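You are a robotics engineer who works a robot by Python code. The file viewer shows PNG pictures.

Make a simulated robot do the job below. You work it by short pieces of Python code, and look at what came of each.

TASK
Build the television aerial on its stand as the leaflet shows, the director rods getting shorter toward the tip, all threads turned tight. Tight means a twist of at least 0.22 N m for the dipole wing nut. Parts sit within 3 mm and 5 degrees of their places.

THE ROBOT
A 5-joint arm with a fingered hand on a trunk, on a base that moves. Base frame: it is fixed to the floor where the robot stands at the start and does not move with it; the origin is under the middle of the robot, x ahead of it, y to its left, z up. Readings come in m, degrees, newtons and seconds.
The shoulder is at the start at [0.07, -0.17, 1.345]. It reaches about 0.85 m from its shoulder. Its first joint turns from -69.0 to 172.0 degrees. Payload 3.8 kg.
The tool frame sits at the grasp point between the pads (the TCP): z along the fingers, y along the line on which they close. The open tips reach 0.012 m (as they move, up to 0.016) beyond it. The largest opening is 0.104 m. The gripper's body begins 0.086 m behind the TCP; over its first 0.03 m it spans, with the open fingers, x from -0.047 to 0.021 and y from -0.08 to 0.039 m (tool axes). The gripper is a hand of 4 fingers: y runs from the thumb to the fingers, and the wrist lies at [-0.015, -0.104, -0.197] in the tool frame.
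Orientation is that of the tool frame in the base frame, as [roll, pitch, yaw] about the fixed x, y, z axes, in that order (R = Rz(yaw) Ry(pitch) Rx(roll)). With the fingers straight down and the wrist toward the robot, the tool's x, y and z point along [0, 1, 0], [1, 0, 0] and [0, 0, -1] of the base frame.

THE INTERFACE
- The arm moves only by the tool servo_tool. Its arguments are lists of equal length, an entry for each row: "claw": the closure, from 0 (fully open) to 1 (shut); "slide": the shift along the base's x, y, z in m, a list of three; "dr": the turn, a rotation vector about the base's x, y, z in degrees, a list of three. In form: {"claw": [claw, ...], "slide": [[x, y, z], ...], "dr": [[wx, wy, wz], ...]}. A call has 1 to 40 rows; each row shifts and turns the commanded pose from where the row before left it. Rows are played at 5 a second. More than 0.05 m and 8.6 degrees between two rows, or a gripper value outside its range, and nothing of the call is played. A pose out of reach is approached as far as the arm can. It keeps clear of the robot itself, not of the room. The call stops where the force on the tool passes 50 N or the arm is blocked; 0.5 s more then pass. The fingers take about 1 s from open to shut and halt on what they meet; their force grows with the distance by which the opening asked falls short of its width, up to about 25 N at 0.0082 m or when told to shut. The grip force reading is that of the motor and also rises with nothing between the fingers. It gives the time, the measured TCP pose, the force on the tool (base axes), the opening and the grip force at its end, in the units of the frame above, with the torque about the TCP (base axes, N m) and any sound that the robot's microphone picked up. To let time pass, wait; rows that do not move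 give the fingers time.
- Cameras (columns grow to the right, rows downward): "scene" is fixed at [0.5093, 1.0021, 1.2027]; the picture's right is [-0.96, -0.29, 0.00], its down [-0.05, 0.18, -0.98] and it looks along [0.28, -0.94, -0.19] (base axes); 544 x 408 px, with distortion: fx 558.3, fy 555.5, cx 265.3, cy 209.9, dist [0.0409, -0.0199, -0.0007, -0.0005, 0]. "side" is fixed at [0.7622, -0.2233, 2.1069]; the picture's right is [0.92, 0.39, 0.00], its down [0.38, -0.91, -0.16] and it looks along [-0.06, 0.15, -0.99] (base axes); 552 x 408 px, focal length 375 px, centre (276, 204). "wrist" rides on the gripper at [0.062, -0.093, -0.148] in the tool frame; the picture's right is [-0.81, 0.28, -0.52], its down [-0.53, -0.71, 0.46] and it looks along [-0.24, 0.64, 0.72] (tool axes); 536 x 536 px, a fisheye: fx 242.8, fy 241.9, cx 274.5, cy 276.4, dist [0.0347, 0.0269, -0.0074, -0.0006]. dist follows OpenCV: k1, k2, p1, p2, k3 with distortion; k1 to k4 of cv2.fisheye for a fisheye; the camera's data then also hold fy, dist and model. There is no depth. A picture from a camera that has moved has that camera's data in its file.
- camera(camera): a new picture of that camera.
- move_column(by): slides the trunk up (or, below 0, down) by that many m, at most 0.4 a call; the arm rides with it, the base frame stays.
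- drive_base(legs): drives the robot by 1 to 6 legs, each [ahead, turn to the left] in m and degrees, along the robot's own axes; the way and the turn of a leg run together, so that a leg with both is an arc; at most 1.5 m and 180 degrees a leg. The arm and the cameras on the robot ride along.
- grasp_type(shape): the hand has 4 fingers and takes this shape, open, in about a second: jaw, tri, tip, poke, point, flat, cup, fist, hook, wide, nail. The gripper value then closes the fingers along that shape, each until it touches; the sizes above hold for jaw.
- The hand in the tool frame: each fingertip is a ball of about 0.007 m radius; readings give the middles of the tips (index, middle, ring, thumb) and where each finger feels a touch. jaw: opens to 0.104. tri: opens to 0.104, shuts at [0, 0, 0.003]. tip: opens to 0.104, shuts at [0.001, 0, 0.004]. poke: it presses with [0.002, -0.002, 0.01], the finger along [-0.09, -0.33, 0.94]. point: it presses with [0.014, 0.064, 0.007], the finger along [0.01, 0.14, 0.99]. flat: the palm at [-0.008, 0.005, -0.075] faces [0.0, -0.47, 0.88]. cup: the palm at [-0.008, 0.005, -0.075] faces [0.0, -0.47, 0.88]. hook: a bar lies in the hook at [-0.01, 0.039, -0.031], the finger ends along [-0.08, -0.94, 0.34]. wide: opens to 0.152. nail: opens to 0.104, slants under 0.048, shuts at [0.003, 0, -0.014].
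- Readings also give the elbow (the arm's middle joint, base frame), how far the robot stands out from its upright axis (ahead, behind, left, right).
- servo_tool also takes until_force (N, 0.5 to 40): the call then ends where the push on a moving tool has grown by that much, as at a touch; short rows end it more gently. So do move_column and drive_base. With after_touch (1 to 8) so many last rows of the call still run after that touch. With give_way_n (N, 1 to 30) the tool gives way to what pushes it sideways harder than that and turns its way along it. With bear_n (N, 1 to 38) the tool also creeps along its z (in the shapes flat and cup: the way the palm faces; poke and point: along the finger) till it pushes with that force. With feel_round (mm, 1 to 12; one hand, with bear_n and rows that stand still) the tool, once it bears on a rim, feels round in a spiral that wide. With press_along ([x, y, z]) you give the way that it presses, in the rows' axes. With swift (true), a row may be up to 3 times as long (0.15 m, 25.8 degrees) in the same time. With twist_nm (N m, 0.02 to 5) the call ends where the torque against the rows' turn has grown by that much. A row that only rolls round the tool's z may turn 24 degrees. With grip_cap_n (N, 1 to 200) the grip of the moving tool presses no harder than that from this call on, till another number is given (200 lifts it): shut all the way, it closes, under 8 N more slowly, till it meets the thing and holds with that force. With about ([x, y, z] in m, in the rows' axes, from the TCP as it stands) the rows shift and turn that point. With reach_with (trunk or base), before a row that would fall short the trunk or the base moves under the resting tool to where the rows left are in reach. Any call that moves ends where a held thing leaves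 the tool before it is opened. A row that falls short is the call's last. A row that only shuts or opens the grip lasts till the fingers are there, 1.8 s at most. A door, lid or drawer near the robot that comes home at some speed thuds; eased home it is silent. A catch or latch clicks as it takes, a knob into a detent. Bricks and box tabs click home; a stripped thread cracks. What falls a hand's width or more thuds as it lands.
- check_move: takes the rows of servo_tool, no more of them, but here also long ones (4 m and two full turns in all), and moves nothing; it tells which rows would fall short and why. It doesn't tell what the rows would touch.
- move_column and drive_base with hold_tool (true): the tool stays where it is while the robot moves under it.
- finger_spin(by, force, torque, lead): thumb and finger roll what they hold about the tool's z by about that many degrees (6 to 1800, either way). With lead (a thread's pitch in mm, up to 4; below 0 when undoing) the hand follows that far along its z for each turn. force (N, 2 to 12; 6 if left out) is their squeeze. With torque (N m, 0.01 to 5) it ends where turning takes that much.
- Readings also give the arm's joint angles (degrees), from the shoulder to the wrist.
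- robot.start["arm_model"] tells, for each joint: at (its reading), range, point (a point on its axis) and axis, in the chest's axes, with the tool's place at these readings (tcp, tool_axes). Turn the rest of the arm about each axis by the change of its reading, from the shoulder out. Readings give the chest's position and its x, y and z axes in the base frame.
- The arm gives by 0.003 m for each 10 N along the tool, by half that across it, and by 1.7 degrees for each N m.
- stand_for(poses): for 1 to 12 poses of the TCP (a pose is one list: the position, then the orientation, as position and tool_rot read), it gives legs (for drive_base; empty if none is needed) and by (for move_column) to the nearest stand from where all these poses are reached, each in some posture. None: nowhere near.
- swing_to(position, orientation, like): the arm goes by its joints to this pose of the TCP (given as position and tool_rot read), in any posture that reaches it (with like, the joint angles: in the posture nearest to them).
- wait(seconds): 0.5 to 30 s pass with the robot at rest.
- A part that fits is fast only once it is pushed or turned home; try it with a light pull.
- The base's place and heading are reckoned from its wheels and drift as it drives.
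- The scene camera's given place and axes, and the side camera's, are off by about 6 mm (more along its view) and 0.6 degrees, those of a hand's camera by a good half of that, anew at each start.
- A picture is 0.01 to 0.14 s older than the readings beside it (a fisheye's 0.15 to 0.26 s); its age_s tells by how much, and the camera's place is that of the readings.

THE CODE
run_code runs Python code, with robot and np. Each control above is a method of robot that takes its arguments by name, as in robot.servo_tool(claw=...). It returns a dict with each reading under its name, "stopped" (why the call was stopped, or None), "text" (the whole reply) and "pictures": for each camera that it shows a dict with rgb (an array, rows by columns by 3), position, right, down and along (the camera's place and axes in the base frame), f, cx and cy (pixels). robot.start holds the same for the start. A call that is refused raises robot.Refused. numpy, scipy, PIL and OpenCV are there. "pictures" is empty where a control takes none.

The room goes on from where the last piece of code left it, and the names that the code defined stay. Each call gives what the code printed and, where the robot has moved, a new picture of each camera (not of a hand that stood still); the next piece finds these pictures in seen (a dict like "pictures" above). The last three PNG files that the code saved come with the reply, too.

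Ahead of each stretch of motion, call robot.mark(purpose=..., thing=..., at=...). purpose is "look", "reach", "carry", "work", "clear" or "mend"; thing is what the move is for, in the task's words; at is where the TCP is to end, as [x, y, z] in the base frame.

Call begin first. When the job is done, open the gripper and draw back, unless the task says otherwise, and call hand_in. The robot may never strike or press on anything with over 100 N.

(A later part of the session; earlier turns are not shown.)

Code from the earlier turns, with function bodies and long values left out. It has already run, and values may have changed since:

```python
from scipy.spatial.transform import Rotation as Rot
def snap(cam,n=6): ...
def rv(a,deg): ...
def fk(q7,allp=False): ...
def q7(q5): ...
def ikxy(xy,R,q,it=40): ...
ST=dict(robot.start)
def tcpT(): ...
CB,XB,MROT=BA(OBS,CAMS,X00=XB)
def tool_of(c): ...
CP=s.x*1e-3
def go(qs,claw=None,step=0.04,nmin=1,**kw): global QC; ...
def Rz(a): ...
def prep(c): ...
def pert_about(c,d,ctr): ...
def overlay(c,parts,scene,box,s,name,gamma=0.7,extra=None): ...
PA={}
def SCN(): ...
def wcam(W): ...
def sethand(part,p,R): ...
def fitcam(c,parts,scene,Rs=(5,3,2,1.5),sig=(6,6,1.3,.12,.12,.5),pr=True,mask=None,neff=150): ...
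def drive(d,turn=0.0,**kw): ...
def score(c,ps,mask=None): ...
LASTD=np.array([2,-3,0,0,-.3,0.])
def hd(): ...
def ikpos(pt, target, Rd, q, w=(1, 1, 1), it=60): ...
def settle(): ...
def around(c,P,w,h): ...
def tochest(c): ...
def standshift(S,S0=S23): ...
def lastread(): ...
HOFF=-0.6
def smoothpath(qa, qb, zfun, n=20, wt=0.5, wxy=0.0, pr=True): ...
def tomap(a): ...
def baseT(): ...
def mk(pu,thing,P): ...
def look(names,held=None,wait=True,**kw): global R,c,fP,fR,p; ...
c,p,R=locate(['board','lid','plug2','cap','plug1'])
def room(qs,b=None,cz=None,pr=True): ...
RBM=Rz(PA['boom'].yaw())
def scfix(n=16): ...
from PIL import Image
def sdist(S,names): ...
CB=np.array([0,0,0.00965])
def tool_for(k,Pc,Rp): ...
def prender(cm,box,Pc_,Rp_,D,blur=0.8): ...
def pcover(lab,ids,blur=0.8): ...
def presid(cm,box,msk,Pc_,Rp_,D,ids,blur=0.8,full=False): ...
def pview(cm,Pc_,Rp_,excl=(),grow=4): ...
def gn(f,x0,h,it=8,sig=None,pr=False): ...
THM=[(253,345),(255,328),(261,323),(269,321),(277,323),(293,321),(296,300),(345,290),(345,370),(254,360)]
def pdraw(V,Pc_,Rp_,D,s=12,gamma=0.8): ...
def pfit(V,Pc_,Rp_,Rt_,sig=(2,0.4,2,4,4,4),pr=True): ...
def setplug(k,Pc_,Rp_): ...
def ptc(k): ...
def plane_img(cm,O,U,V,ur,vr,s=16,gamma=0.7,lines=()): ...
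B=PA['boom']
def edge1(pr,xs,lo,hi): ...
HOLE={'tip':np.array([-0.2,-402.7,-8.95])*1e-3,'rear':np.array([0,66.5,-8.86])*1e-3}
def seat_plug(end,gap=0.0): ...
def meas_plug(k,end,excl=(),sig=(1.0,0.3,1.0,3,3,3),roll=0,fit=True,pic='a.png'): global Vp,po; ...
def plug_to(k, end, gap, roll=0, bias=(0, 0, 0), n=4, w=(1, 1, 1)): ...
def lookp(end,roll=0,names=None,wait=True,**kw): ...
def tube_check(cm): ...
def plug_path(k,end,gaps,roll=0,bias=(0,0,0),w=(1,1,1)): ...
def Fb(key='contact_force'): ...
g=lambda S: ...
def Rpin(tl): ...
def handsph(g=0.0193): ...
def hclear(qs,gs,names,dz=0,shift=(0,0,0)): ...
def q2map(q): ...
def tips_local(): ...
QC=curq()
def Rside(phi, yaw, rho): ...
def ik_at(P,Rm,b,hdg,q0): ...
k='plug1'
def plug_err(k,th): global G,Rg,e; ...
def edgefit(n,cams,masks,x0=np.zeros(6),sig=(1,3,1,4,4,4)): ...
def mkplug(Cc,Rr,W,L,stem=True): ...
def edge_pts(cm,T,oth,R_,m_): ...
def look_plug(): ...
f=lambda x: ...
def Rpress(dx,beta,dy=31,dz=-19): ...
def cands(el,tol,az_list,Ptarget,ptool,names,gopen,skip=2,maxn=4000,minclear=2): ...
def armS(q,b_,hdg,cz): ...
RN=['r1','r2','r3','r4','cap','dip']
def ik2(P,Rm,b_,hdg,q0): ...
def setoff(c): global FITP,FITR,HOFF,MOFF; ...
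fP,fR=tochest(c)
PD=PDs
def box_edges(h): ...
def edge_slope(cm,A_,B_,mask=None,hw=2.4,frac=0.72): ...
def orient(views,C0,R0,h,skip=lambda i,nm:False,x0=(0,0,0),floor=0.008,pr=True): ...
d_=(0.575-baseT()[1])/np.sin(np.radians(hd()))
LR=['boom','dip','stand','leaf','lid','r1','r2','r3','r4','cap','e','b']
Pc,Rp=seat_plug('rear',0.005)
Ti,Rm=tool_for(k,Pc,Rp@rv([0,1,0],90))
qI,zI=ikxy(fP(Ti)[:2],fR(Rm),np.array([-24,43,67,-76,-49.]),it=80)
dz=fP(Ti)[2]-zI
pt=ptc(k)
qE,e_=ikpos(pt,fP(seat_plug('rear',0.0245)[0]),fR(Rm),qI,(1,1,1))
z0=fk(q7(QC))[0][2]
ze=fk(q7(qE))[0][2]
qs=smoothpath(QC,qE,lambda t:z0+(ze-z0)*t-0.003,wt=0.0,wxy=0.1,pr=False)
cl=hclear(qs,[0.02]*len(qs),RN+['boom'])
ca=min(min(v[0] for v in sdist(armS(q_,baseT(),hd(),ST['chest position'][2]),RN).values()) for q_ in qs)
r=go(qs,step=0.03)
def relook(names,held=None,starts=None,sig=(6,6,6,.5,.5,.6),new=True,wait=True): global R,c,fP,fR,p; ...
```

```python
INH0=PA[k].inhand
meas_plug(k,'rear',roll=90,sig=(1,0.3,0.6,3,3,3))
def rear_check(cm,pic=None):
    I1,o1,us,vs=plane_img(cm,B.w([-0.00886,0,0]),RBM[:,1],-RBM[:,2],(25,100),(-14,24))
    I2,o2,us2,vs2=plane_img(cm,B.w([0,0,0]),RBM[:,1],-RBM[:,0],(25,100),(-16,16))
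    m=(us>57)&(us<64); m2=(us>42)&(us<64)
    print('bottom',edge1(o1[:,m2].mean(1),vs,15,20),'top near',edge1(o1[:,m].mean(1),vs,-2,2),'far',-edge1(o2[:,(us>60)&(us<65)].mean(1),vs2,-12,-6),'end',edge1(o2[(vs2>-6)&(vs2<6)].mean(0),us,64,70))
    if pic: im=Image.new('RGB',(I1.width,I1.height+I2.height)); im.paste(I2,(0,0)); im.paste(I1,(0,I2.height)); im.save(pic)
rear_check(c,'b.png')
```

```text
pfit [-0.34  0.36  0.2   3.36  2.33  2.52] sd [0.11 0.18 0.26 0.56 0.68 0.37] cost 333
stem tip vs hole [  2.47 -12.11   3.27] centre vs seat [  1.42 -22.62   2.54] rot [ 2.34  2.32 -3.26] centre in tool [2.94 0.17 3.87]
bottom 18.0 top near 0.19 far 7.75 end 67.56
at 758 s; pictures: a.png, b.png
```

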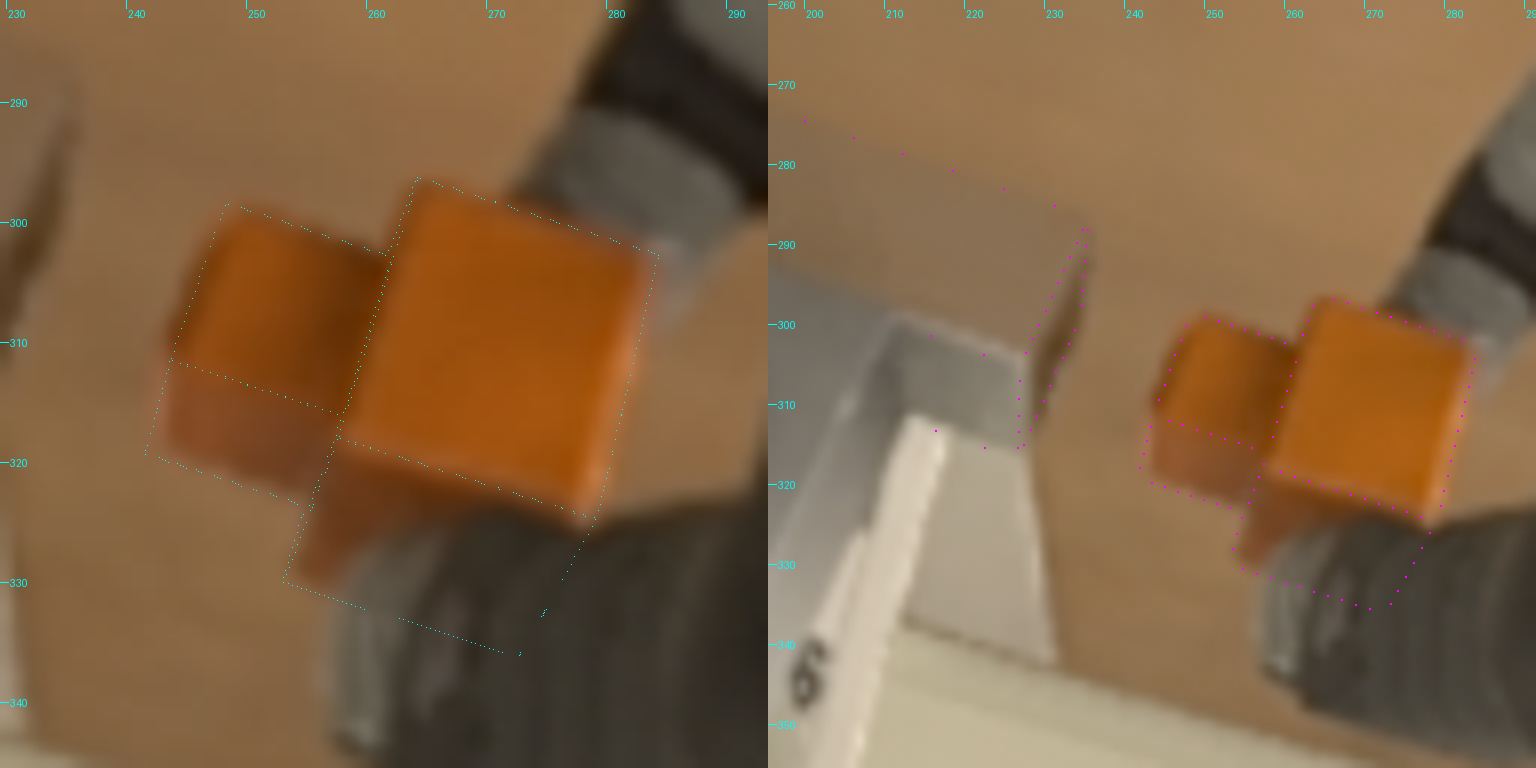

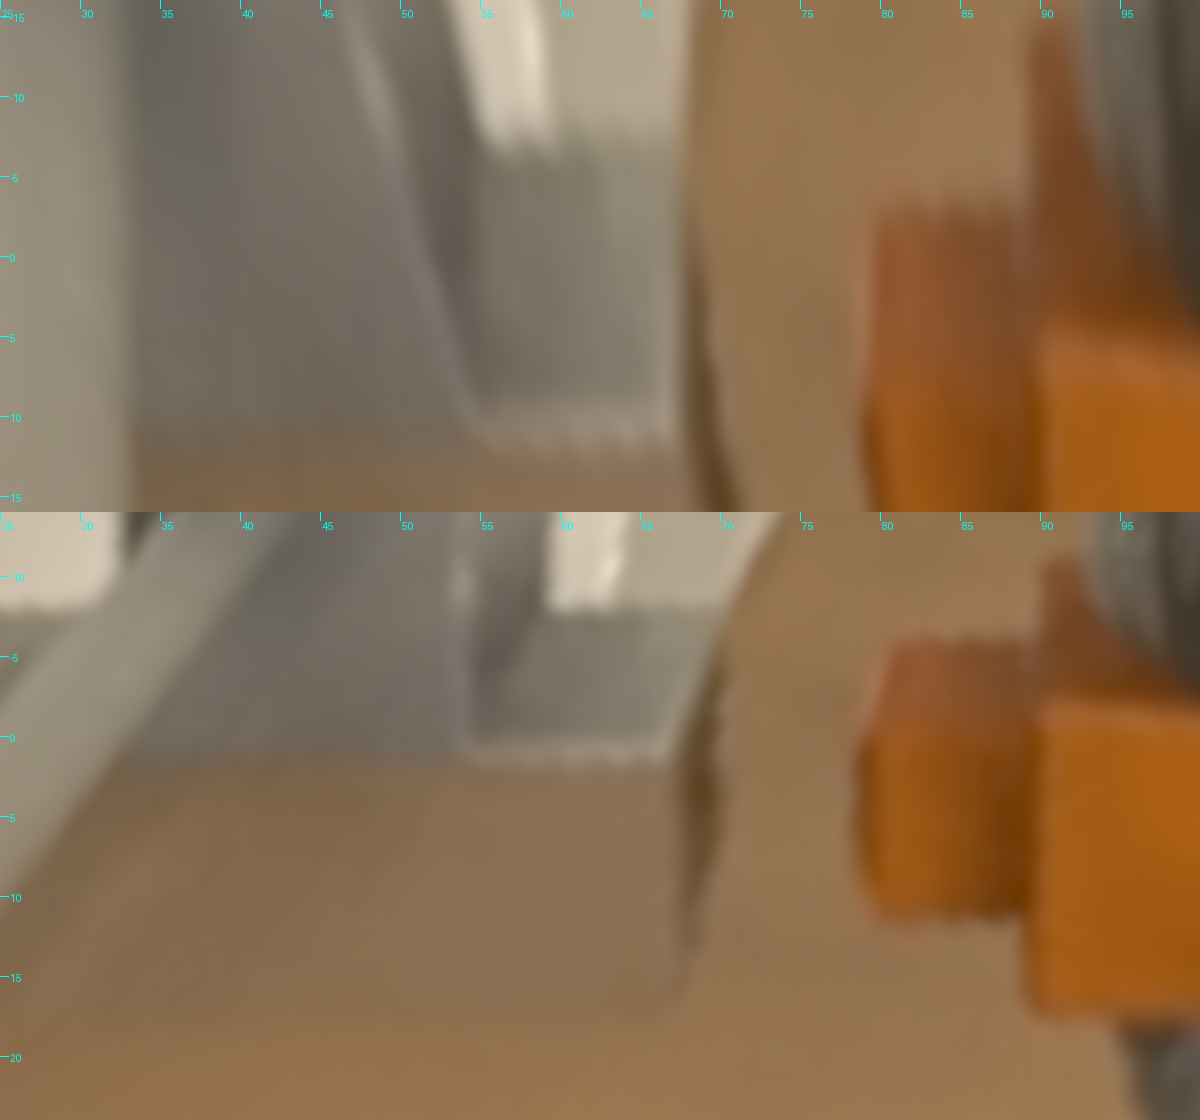

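```python
h1=PA[k].inhand; c_a=INH0[0]+INH0[1]@CB; c_b=h1[0]+h1[1]@CB
Rh=INH0[1]@Rot.from_rotvec(0.3*Rot.from_matrix(INH0[1].T@h1[1]).as_rotvec()).as_matrix(); cc_=0.6*c_a+0.4*c_b
PA[k].inhand=(cc_-Rh@CB,Rh); sethand(PA[k],p,R)
HOLE['rear']=np.array([-0.12,67.0,-9.13])*1e-3; B.boxes[0]=np.array([-8.86,8.86,-402.8,66.9,-17.7,0])*1e-3
meas_plug(k,'rear',roll=90,fit=False,pic=None)
qs=plug_path(k,'rear',[7,3.2],roll=90); r=go(qs,nmin=3)
relook(LR,held=k,starts=[(0,0,0),(1.5,0,1),(-1.5,0,-1)]); meas_plug(k,'rear',roll=90,fit=False); rear_check(c,'b.png'); lastread()
```

```text
stem tip vs hole [  1.78 -11.43   3.2 ] centre vs seat [  1.49 -21.97   3.02] rot [ 0.58  0.69 -0.91] centre in tool [ 3.14 -0.05  3.75]
lean at end [ 0.54 -0.17  0.09] [-23.1  43.4  67.8 -76.4 -49.9]
t 759.2 stop: None | T [0.6673 0.7678 0.9289] rot [-89.9, 1.9, -124.9] F [0.1, 0.6, -0.5] tq [0.0, 0.01, -0.02] gap 0.0154 gf 10.1
joints off plan [-0.1001  0.0235  0.5426 -0.5504  0.0594]
score 0.33 d [ 95.93 -33.57   4.42  -0.31  -0.18  -5.23] TCP map [755.8 735.9 935. ] z off 6.1
stem tip vs hole [ 0.6  -3.29 -0.12] centre vs seat [  0.66 -13.84  -0.2 ] rot [0.24 0.44 0.19] centre in tool [ 3.14 -0.05  3.75]
bottom 18.19 top near 1.69 far 7.62 end 66.94
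F [-0.3 -0.2  0.4] tips [[0.0004, 0.0157, 0.004], [-0.0076, -0.0022, -0.0588], [-0.0249, -0.0056, -0.0655], [0.0025, -0.0143, 0.0024]] touch [[-0.0004, 0.0109, 0.0042], None, None, [0.0018, -0.0097, 0.0028]] gap 0.0153 gf 9.4 []
at 760 s; pictures: scene, wrist, side, a.png, b.png
```

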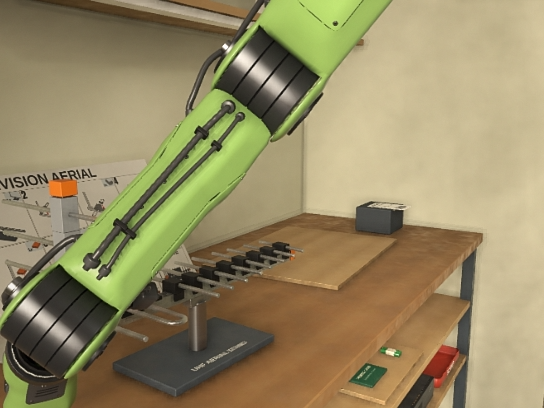

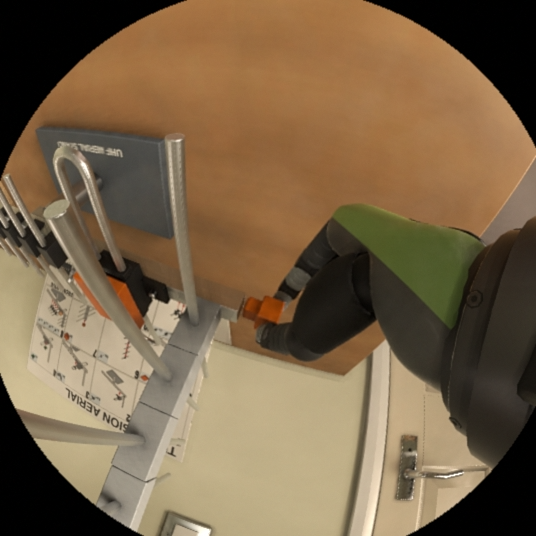

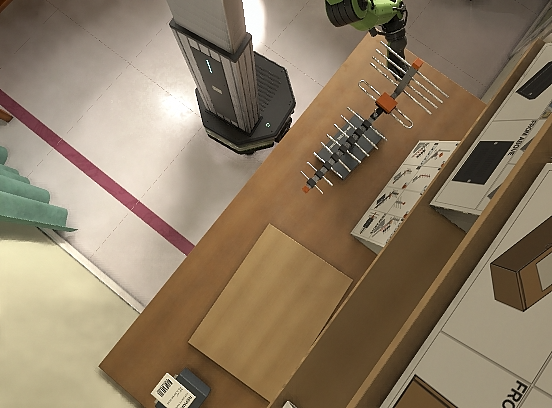

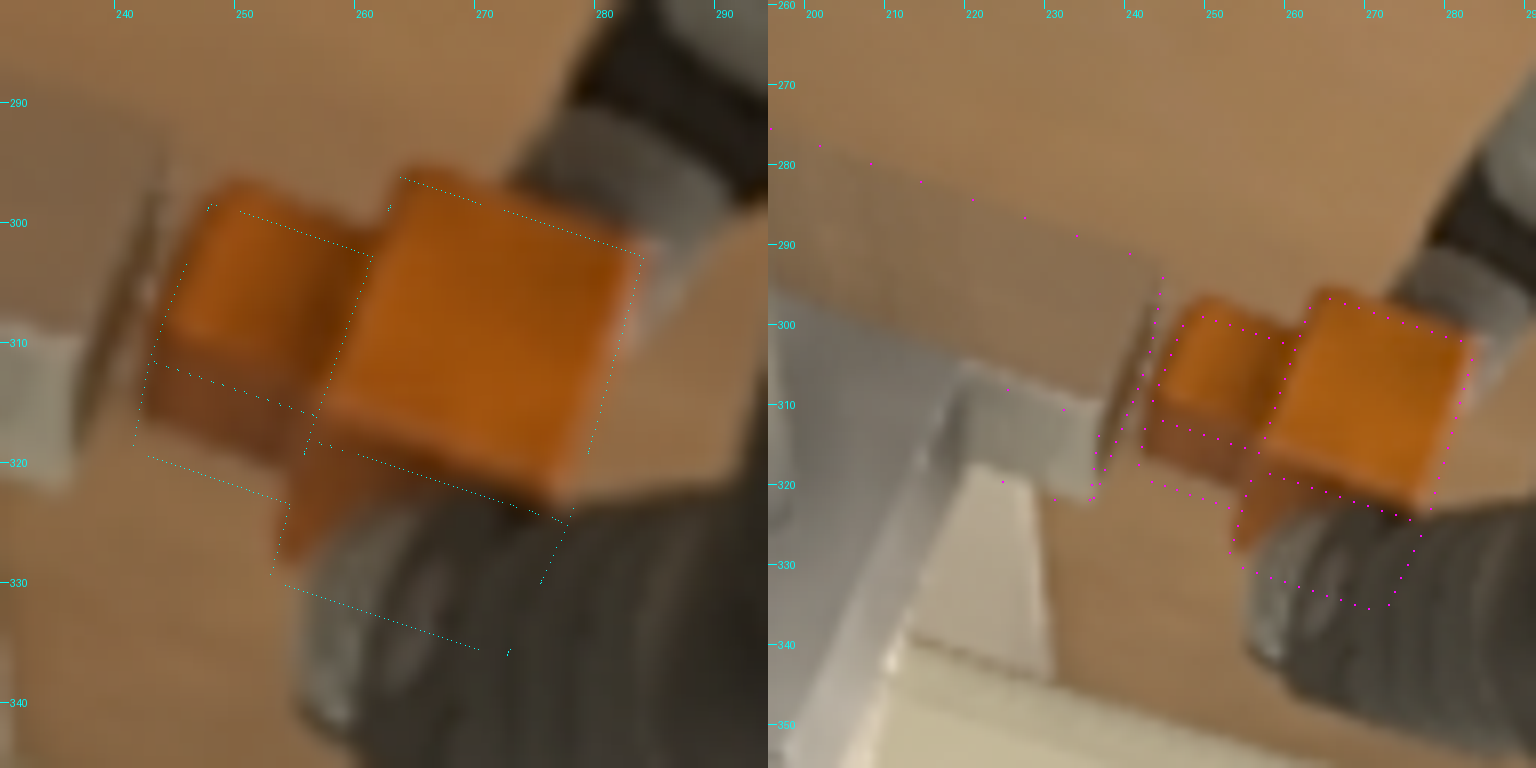

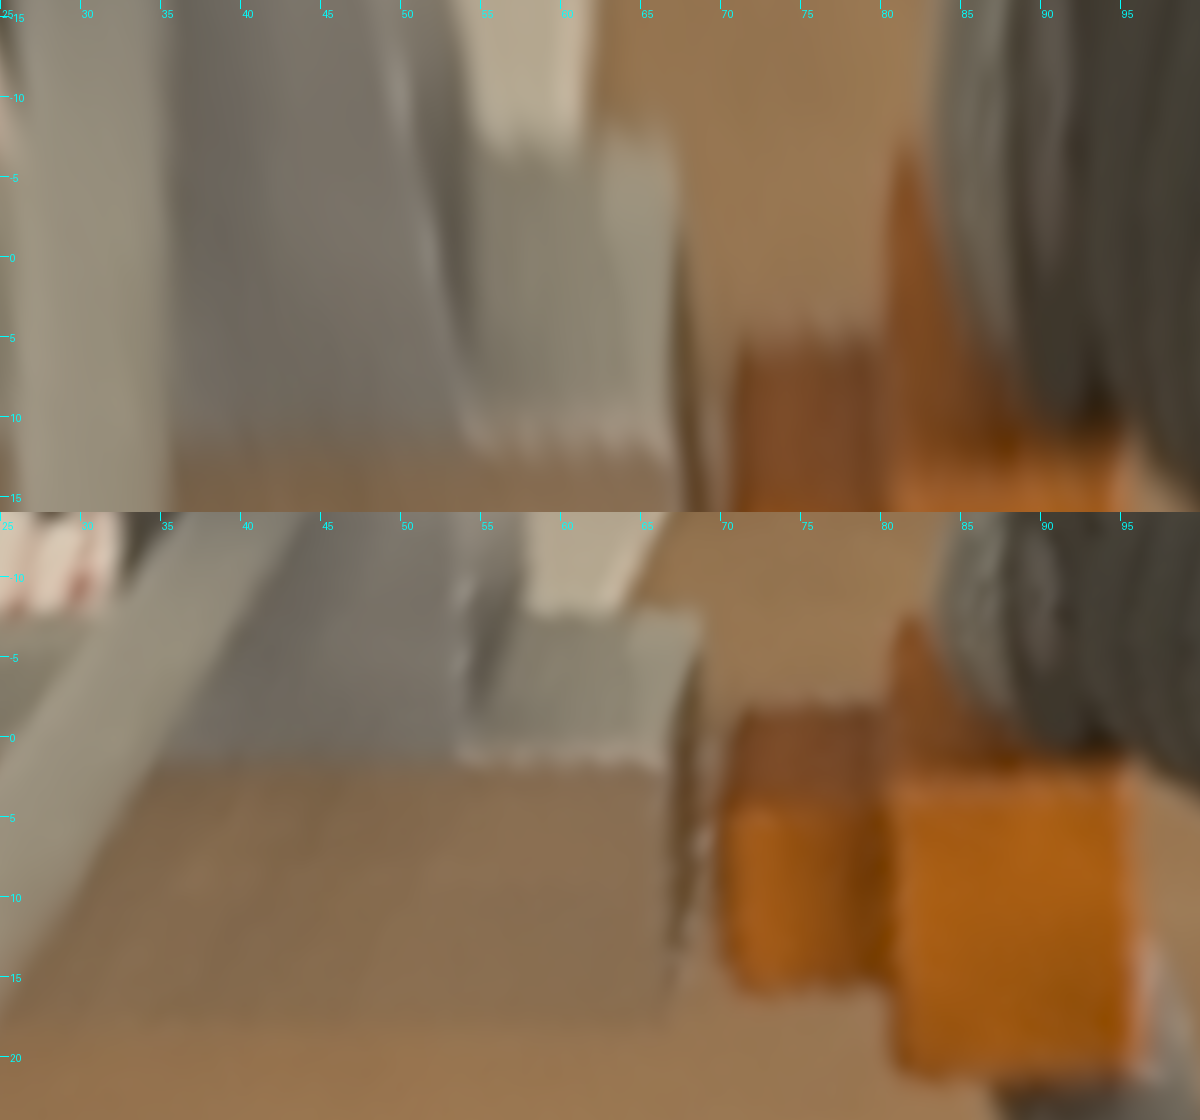

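```python
setplug(k,PA[k].w(CB)+R@np.array([0,0.0014,0]),PA[k].R)
THM0=THM; THM=[(252,345),(253,328),(259,322),(267,319),(277,321),(293,320),(296,300),(345,290),(345,370),(254,360)]
TUB=[(225,285),(247,287),(243,302),(239,316),(236,326),(225,326)]
h0=PA[k].inhand
meas_plug(k,'rear',roll=90,excl=[TUB],sig=(1,0.6,0.15,0.5,1.0,1.5))
HOLE['rear']=np.array([-0.2,66.9,-9.3])*1e-3; meas_plug(k,'rear',roll=90,fit=False,pic=None)
```

```text
pfit [ 0.11  0.29  0.16 -0.06  2.38 -1.42] sd [0.07 0.13 0.14 0.38 0.49 0.37] cost 316
stem tip vs hole [ 0.43 -3.17 -2.27] centre vs seat [  0.52 -13.72  -1.89] rot [-1.18  2.82  0.26] centre in tool [3.25 1.64 3.91]
stem tip vs hole [ 0.35 -3.27 -2.1 ] centre vs seat [  0.44 -13.82  -1.72] rot [-1.18  2.82  0.26] centre in tool [3.25 1.64 3.91]
at 760 s; pictures: a.png
```

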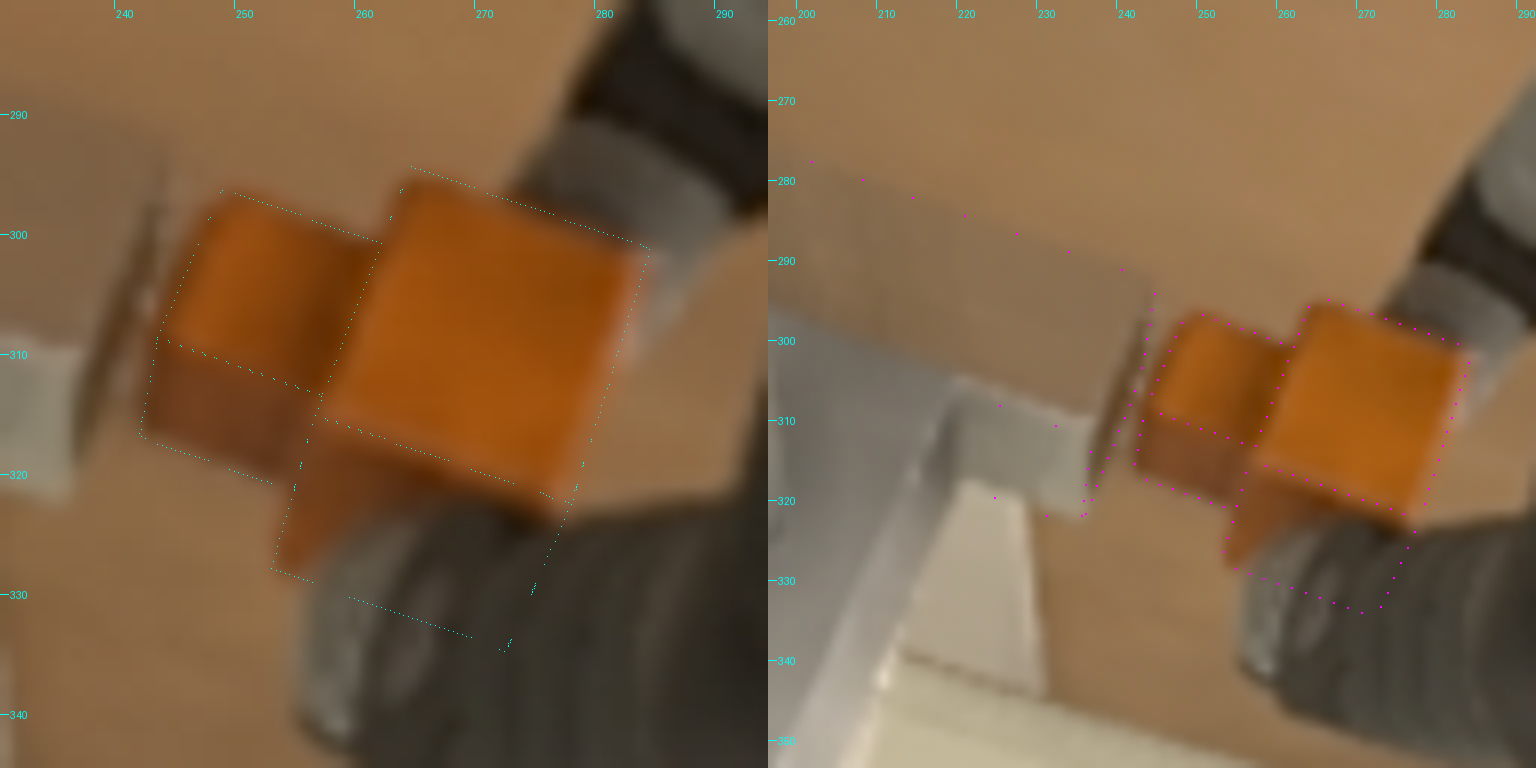

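```python
setplug(k,PA[k].w(CB),PA[k].R@rv([0,1,0],-1.3))
qs=plug_path(k,'rear',[2.6,2.0],roll=90); r=go(qs,nmin=2)
def rear_look(fit=True,wait=True,pic='a.png',excl=None):
    relook(LR,held=k,starts=[(0,0,0),(1,0,0.7),(-1,0,-0.7)],wait=wait)
    h_=PA[k].inhand; meas_plug(k,'rear',roll=90,fit=fit,excl=[TUB] if excl is None else excl,sig=(1,0.8,0.1,0.2,0.1,1.5),pic=pic); rear_check(c,'b.png'); lastread()
rear_look()
```

```text
lean at end [ 1.5  -0.42  0.21] [-22.8  43.3  67.5 -77.3 -51.3]
t 760.5 stop: None | T [0.6689 0.7685 0.9317] rot [-89.5, 0.3, -124.9] F [0.0, 0.7, -1.3] tq [0.02, 0.0, 0.01] gap 0.0138 gf 10.5
joints off plan [ 0.0127 -0.0067  0.4216 -0.7375 -0.1432]
score 0.33 d [ 96.01 -33.19   3.46  -0.57   0.01  -5.36] TCP map [756.4 735.1 936.4] z off 5.0
pfit [-0.23  0.1   0.06  0.    0.05  0.81] sd [0.06 0.11 0.1  0.19 0.1  0.37] cost 391
stem tip vs hole [-0.42 -2.68  0.21] centre vs seat [ -0.36 -13.22  -0.28] rot [1.52 1.39 0.22] centre in tool [3.02 1.75 3.97]
bottom 18.44 top near 1.94 far 6.5 end 67.25
F [-0.1 -0.1 -0.2] tips [[0.0004, 0.0157, 0.004], [-0.0076, -0.0022, -0.0588], [-0.0249, -0.0056, -0.0655], [0.0007, -0.0145, 0.0029]] touch [[-0.0003, 0.011, 0.0033], None, None, [0.0001, -0.009, 0.0031]] gap 0.0139 gf 10.1 []
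at 761 s; pictures: scene, wrist, side, a.png, b.png
```

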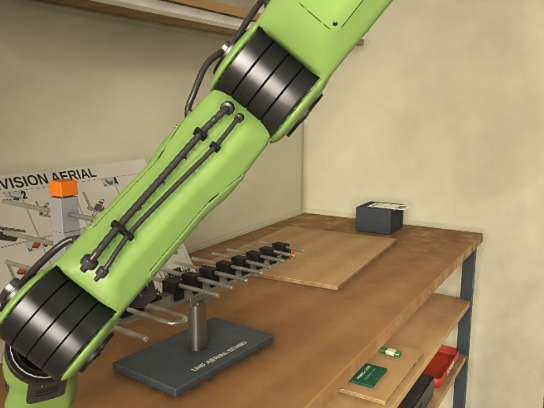

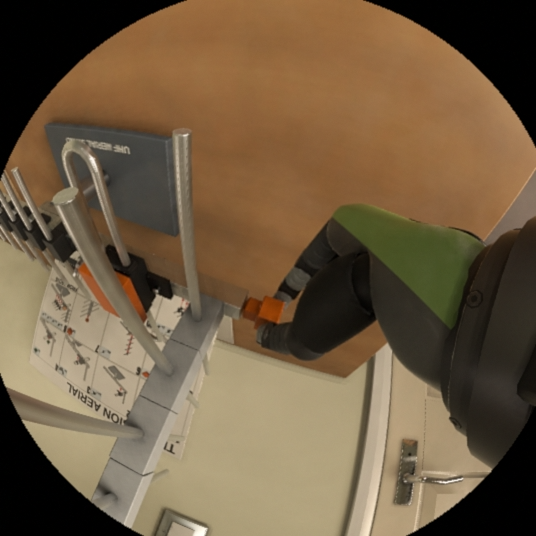

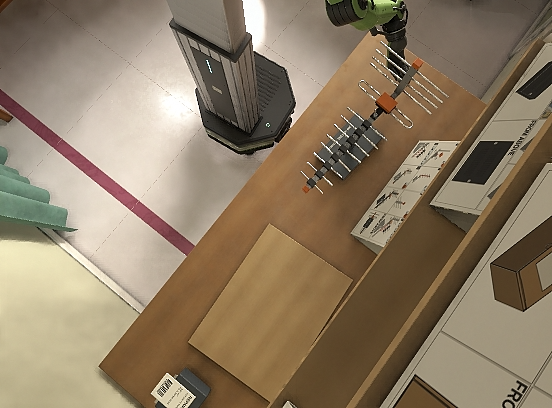

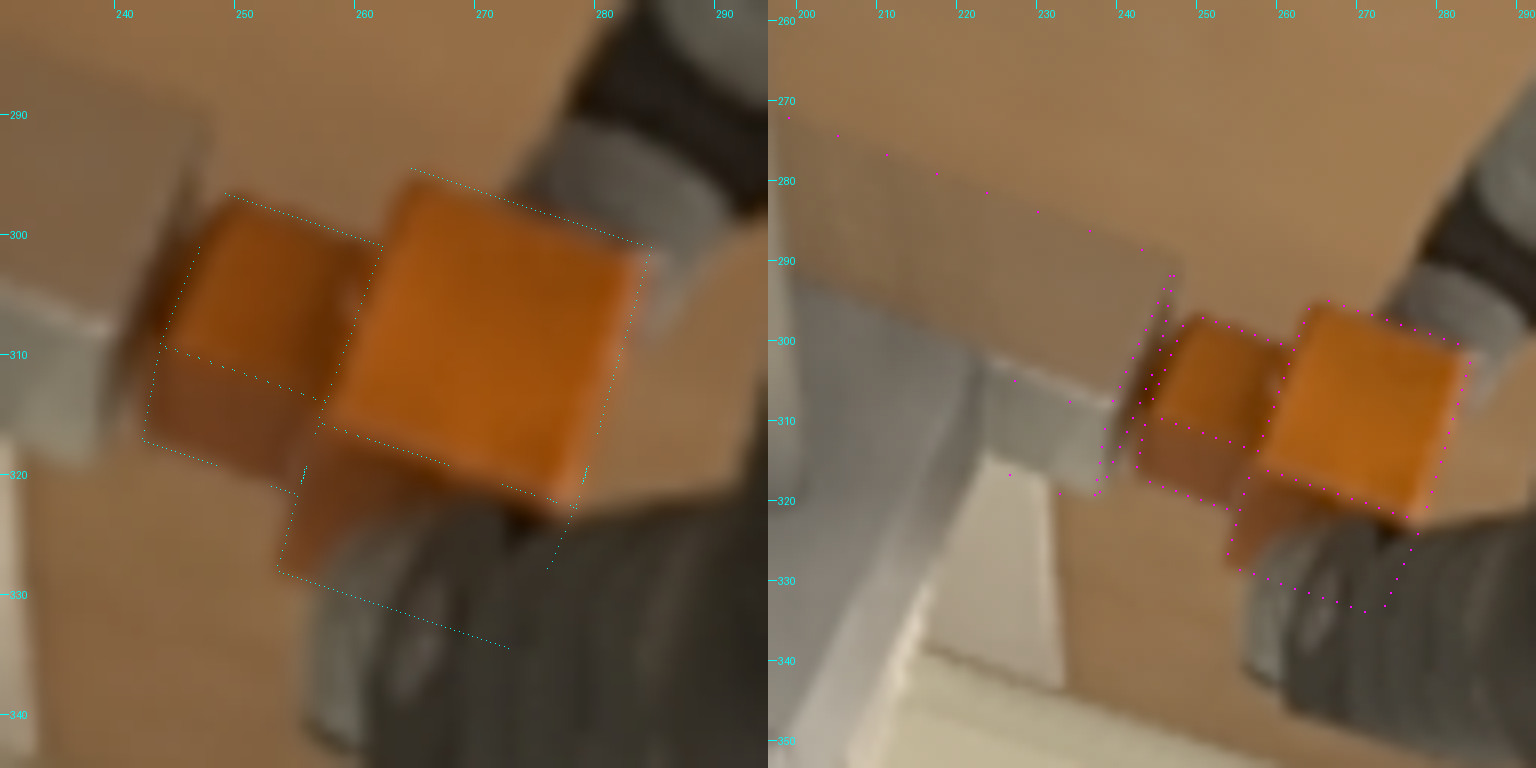

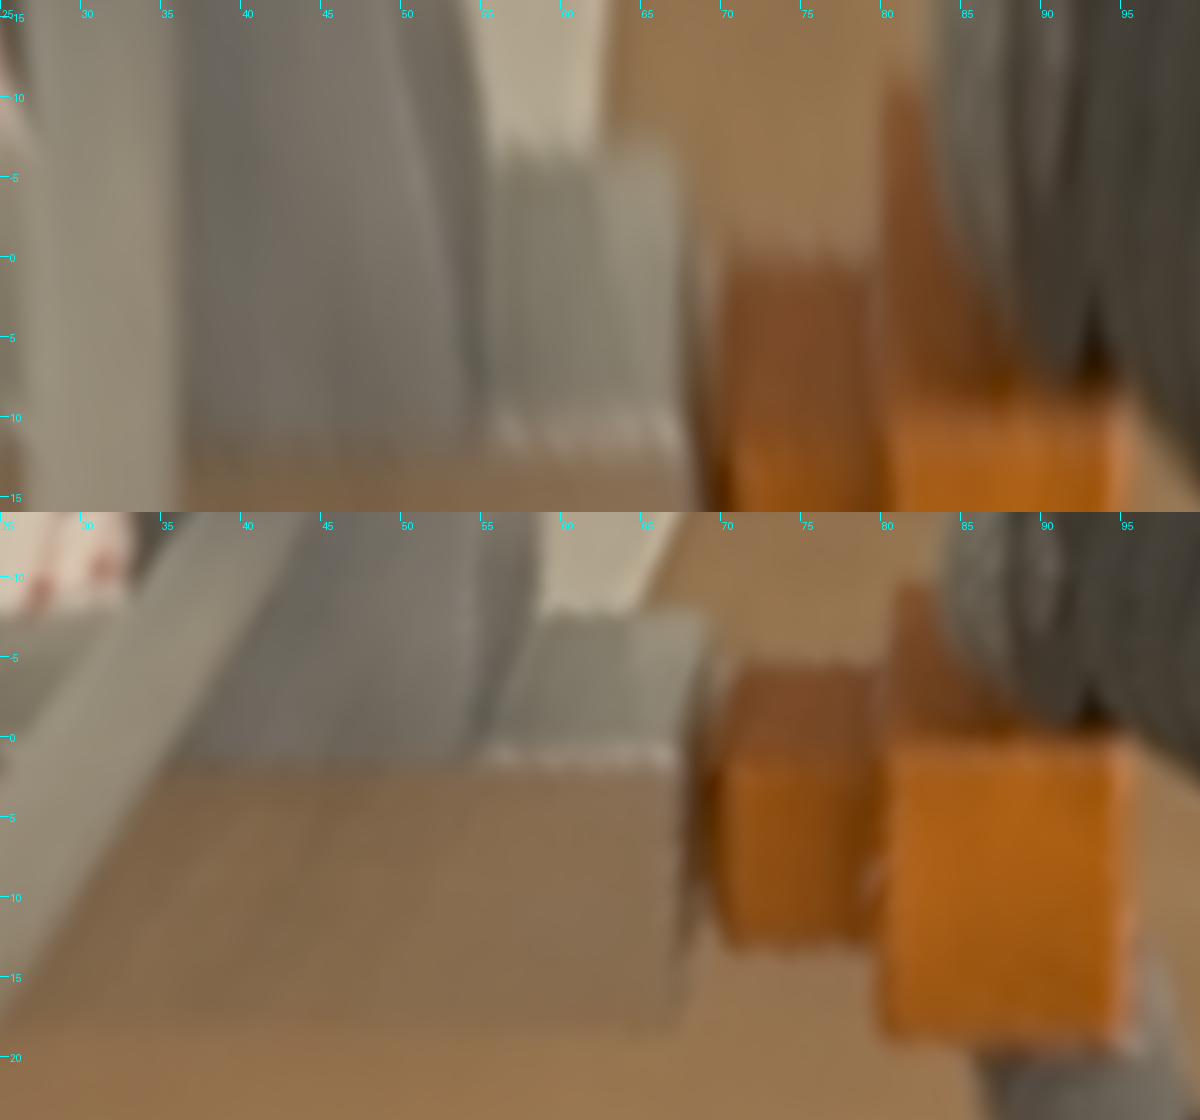

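```python
HOLE['rear']=np.array([-0.3,67.1,-9.6])*1e-3
mk('work','boom end plug',seat_plug('rear')[0])
qs=plug_path(k,'rear',np.linspace(1.3,-6.0,5),roll=90); T0=tcpT(); S_ref=scfix(8)
r=go(qs,nmin=8,until_force=4); print('moved',np.round(RBM.T@Rz(HOFF)@(tcpT()-T0)*1000,1),'F',Fb())
rear_look(wait=False,excl=[[(225,285),(258,287),(254,302),(250,316),(246,330),(225,330)]]); standshift(scfix(8),S_ref)
```

```text
lean at end [ 1.76 -0.6   0.31] [-25.4  43.7  69.6 -76.7 -48.8]
t 763.1 stop: stopped in row 8: the force on the tool changed by as much as was asked; the commanded pose now lies on the row's line, as far along as the tool got | T [0.6684 0.7636 0.9308] rot [-89.7, 1.7, -124.3] F [1.1, 1.1, -1.1] tq [0.03, 0.0, 0.0] gap 0.0132 gf 10.0
moved [-0.8 -5.  -0.6] F [ 0.8  1.3 -1.1]
score 0.33 d [ 96.35 -32.76   3.05  -0.69   0.25  -5.23] TCP map [756.7 730.4 935.8] z off 5.0
pfit [-0.49  0.19  0.04 -0.01  0.03  0.3 ] sd [0.07 0.12 0.1  0.2  0.1  0.44] cost 203
stem tip vs hole [-1.53  1.61 -0.71] centre vs seat [-1.3  -8.94 -0.84] rot [0.4  1.3  0.72] centre in tool [2.53 1.93 4.01]
bottom 18.38 top near 1.81 far 6.75 end 67.06
F [ 0.8  1.3 -1.1] tips [[0.0017, 0.0144, 0.0047], [-0.0076, -0.0022, -0.0588], [-0.0249, -0.0056, -0.0655], [0.0013, -0.0145, 0.0031]] touch [[0.0005, 0.011, 0.0053], None, None, [0.0014, -0.0094, 0.003]] gap 0.0132 gf 10.0 []
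shift px (post top, stand plate, boom tip, box) [[-0.04, 0.01], [0.0, -0.0], [-0.01, -0.0], [0.31, 0.25]]
at 763 s; pictures: scene, wrist, side, a.png, b.png
```

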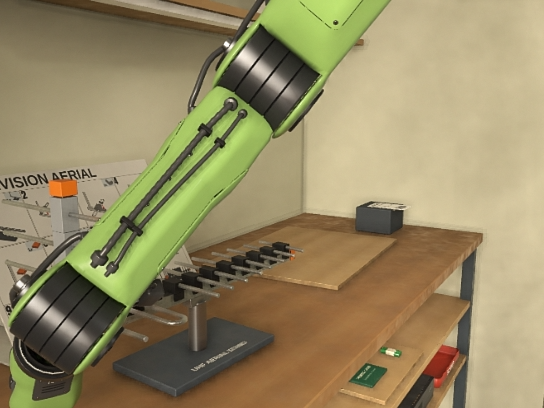

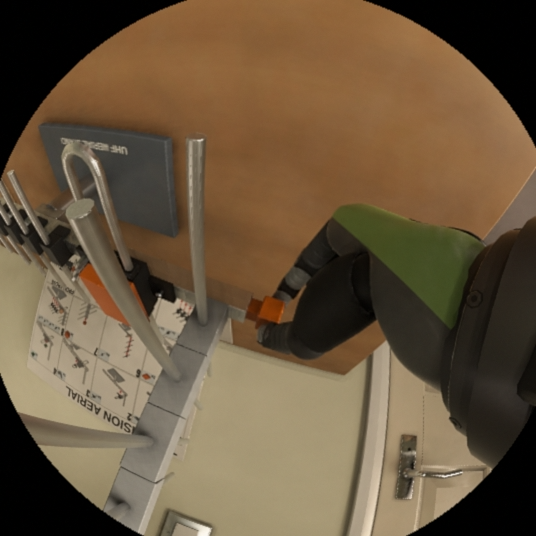

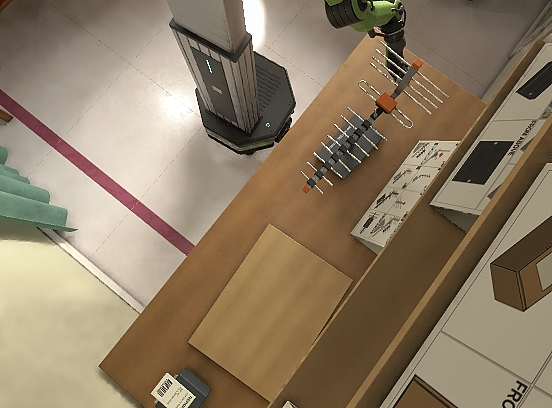

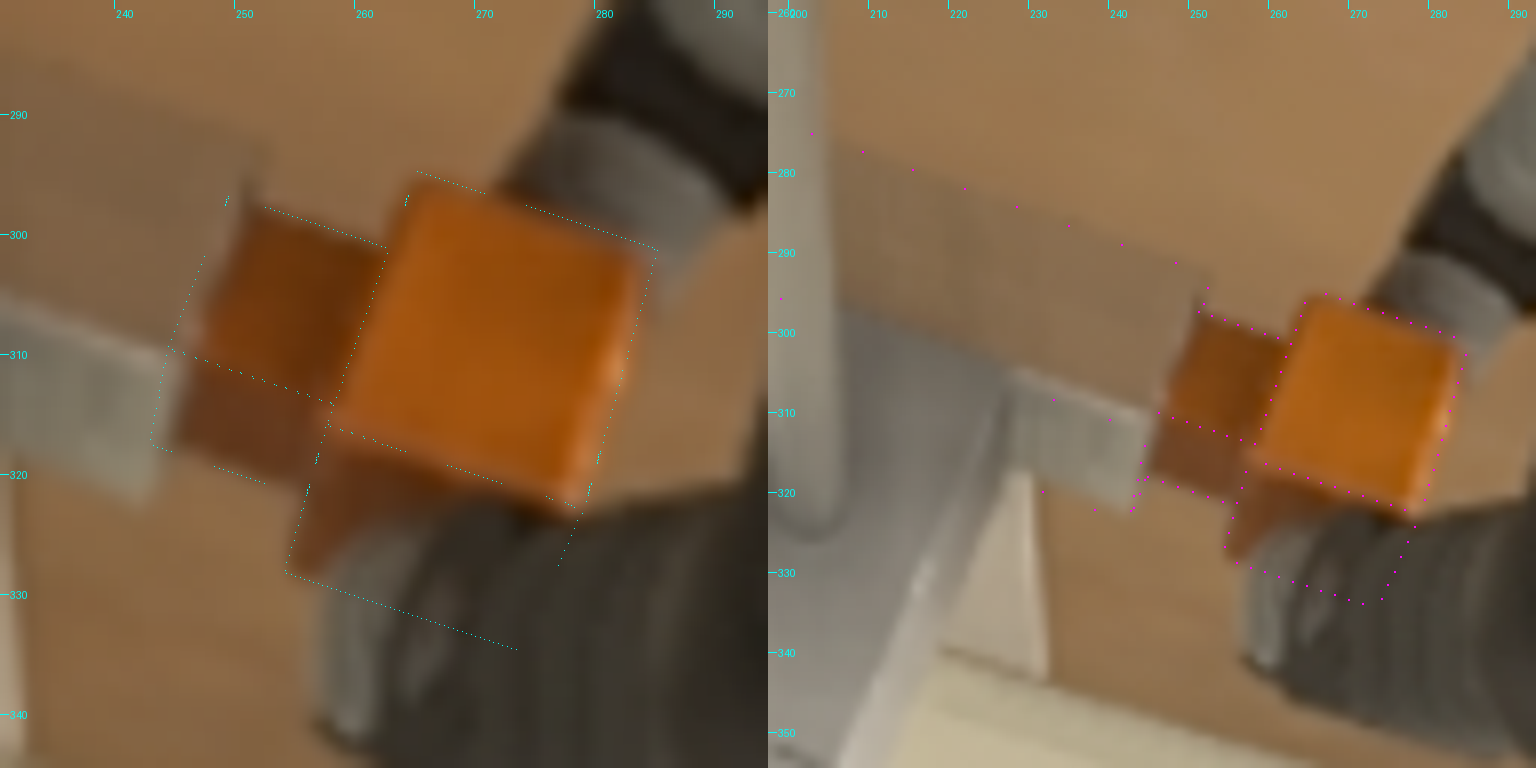

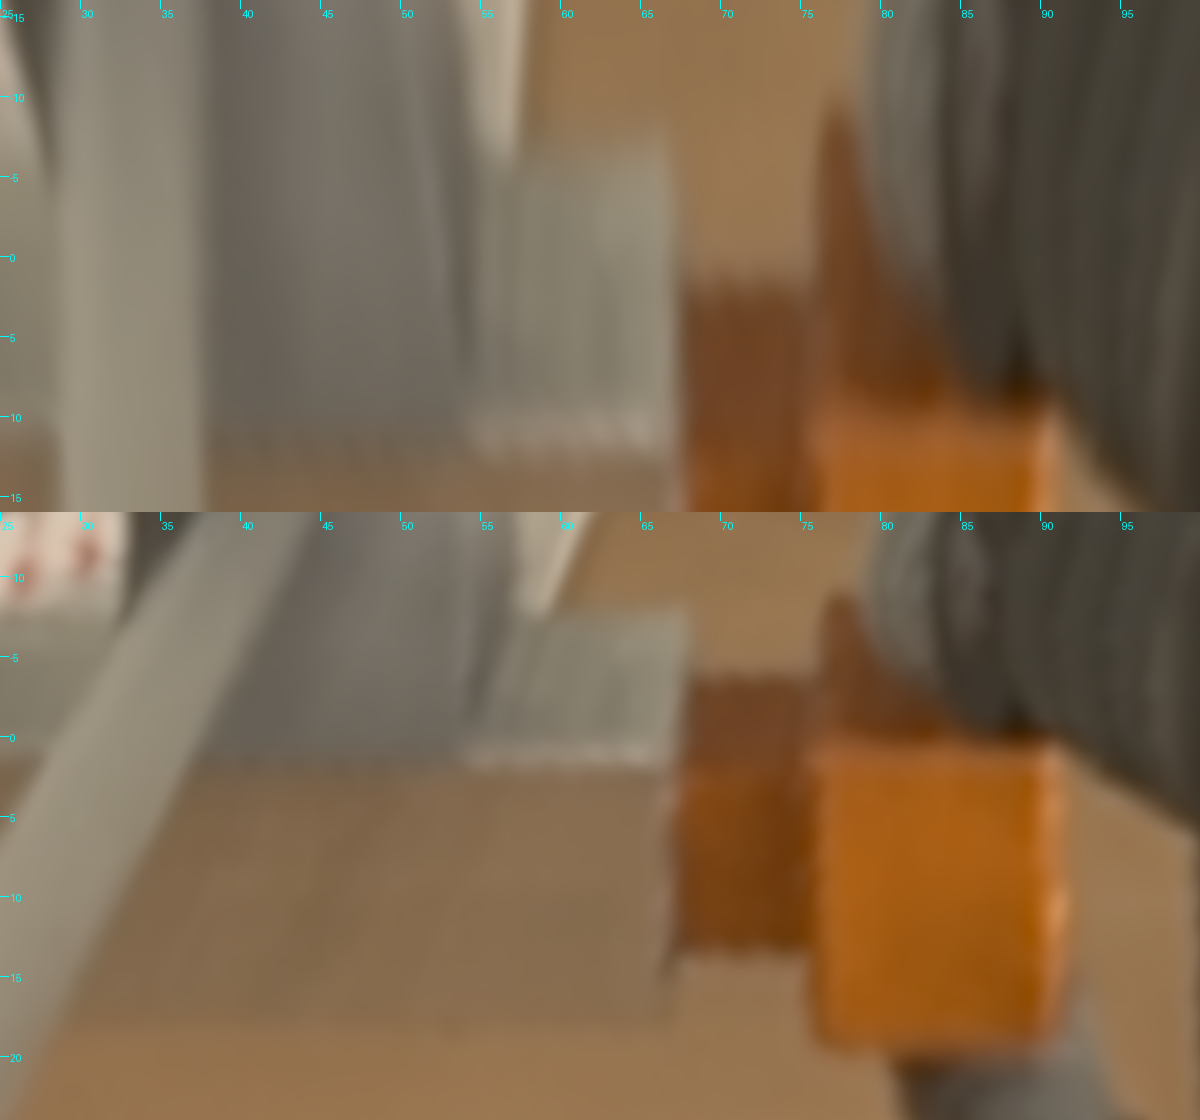

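```python
def push_path(ds,bias=(0,0,0),w=(1,1,1),drot=(0,0,0)):
    h=PA[k].inhand; pt=h[0]+h[1]@(CB+[0,(PD[1]/2+PD[3]/2)*1e-3,0]); P0=p+R@pt; qs=[QC.copy()]; Rm=fR(Rot.from_rotvec(RBM@np.array(drot,float),degrees=True).as_matrix()@R)
    for d_ in ds:
        q_,e_=ikpos(pt,fP(P0+RBM@(np.array([0,-d_,0])+np.array(bias))*1e-3),Rm,qs[-1],w); qs.append(q_)
    print('lean at end',np.round(e_,2),np.round(q_,1)); return np.array(qs)
qs=push_path(np.linspace(1.5,10,5),bias=(0.5,0,-0.6)); T0=tcpT()
r=go(qs,nmin=10,until_force=7); print('moved',np.round(RBM.T@Rz(HOFF)@(tcpT()-T0)*1000,1),'F',Fb())
EXT=[[(225,285),(263,287),(259,302),(255,316),(251,330),(225,330)]]
rear_look(wait=False,excl=EXT); standshift(scfix(8),S_ref)
```

```text
lean at end [ 0.23 -0.08  0.05] [-26.6  43.8  70.6 -76.7 -48. ]
t 766.0 stop: stopped in row 10: the force on the tool changed by as much as was asked; the commanded pose now lies on the row's line, as far along as the tool got | T [0.6696 0.7578 0.93  ] rot [-89.6, 1.9, -124.1] F [2.6, 4.7, -2.1] tq [0.01, 0.02, 0.05] gap 0.0131 gf 10.2
moved [ 1.1 -5.8 -0.8] F [ 1.4  5.2 -2.1]
score 0.33 d [ 96.25 -33.58   2.79  -0.66   0.26  -5.41] TCP map [756.7 725.1 935.1] z off 5.1
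pfit [-1.81  0.44  0.01  0.08  0.02  1.57] sd [0.08 0.13 0.1  0.2  0.1  0.51] cost 163
stem tip vs hole [-2.52  5.22 -1.28] centre vs seat [-2.35 -5.32 -1.91] rot [1.97 1.49 0.58] centre in tool [0.72 2.37 4.02]
bottom 18.25 top near 1.94 far 6.69 end 67.06
F [ 1.3  5.2 -2.1] tips [[0.0011, 0.0157, 0.0046], [-0.0076, -0.0022, -0.0588], [-0.0249, -0.0056, -0.0655], [0.0003, -0.0143, 0.0025]] touch [[0.0013, 0.011, 0.0053], None, None, [0.0001, -0.0092, 0.0028]] gap 0.0131 gf 10.2 []
shift px (post top, stand plate, boom tip, box) [[-0.06, -0.02], [-0.0, -0.01], [-0.01, -0.0], [-0.36, -0.18]]
at 766 s; pictures: scene, wrist, side, a.png, b.png
```

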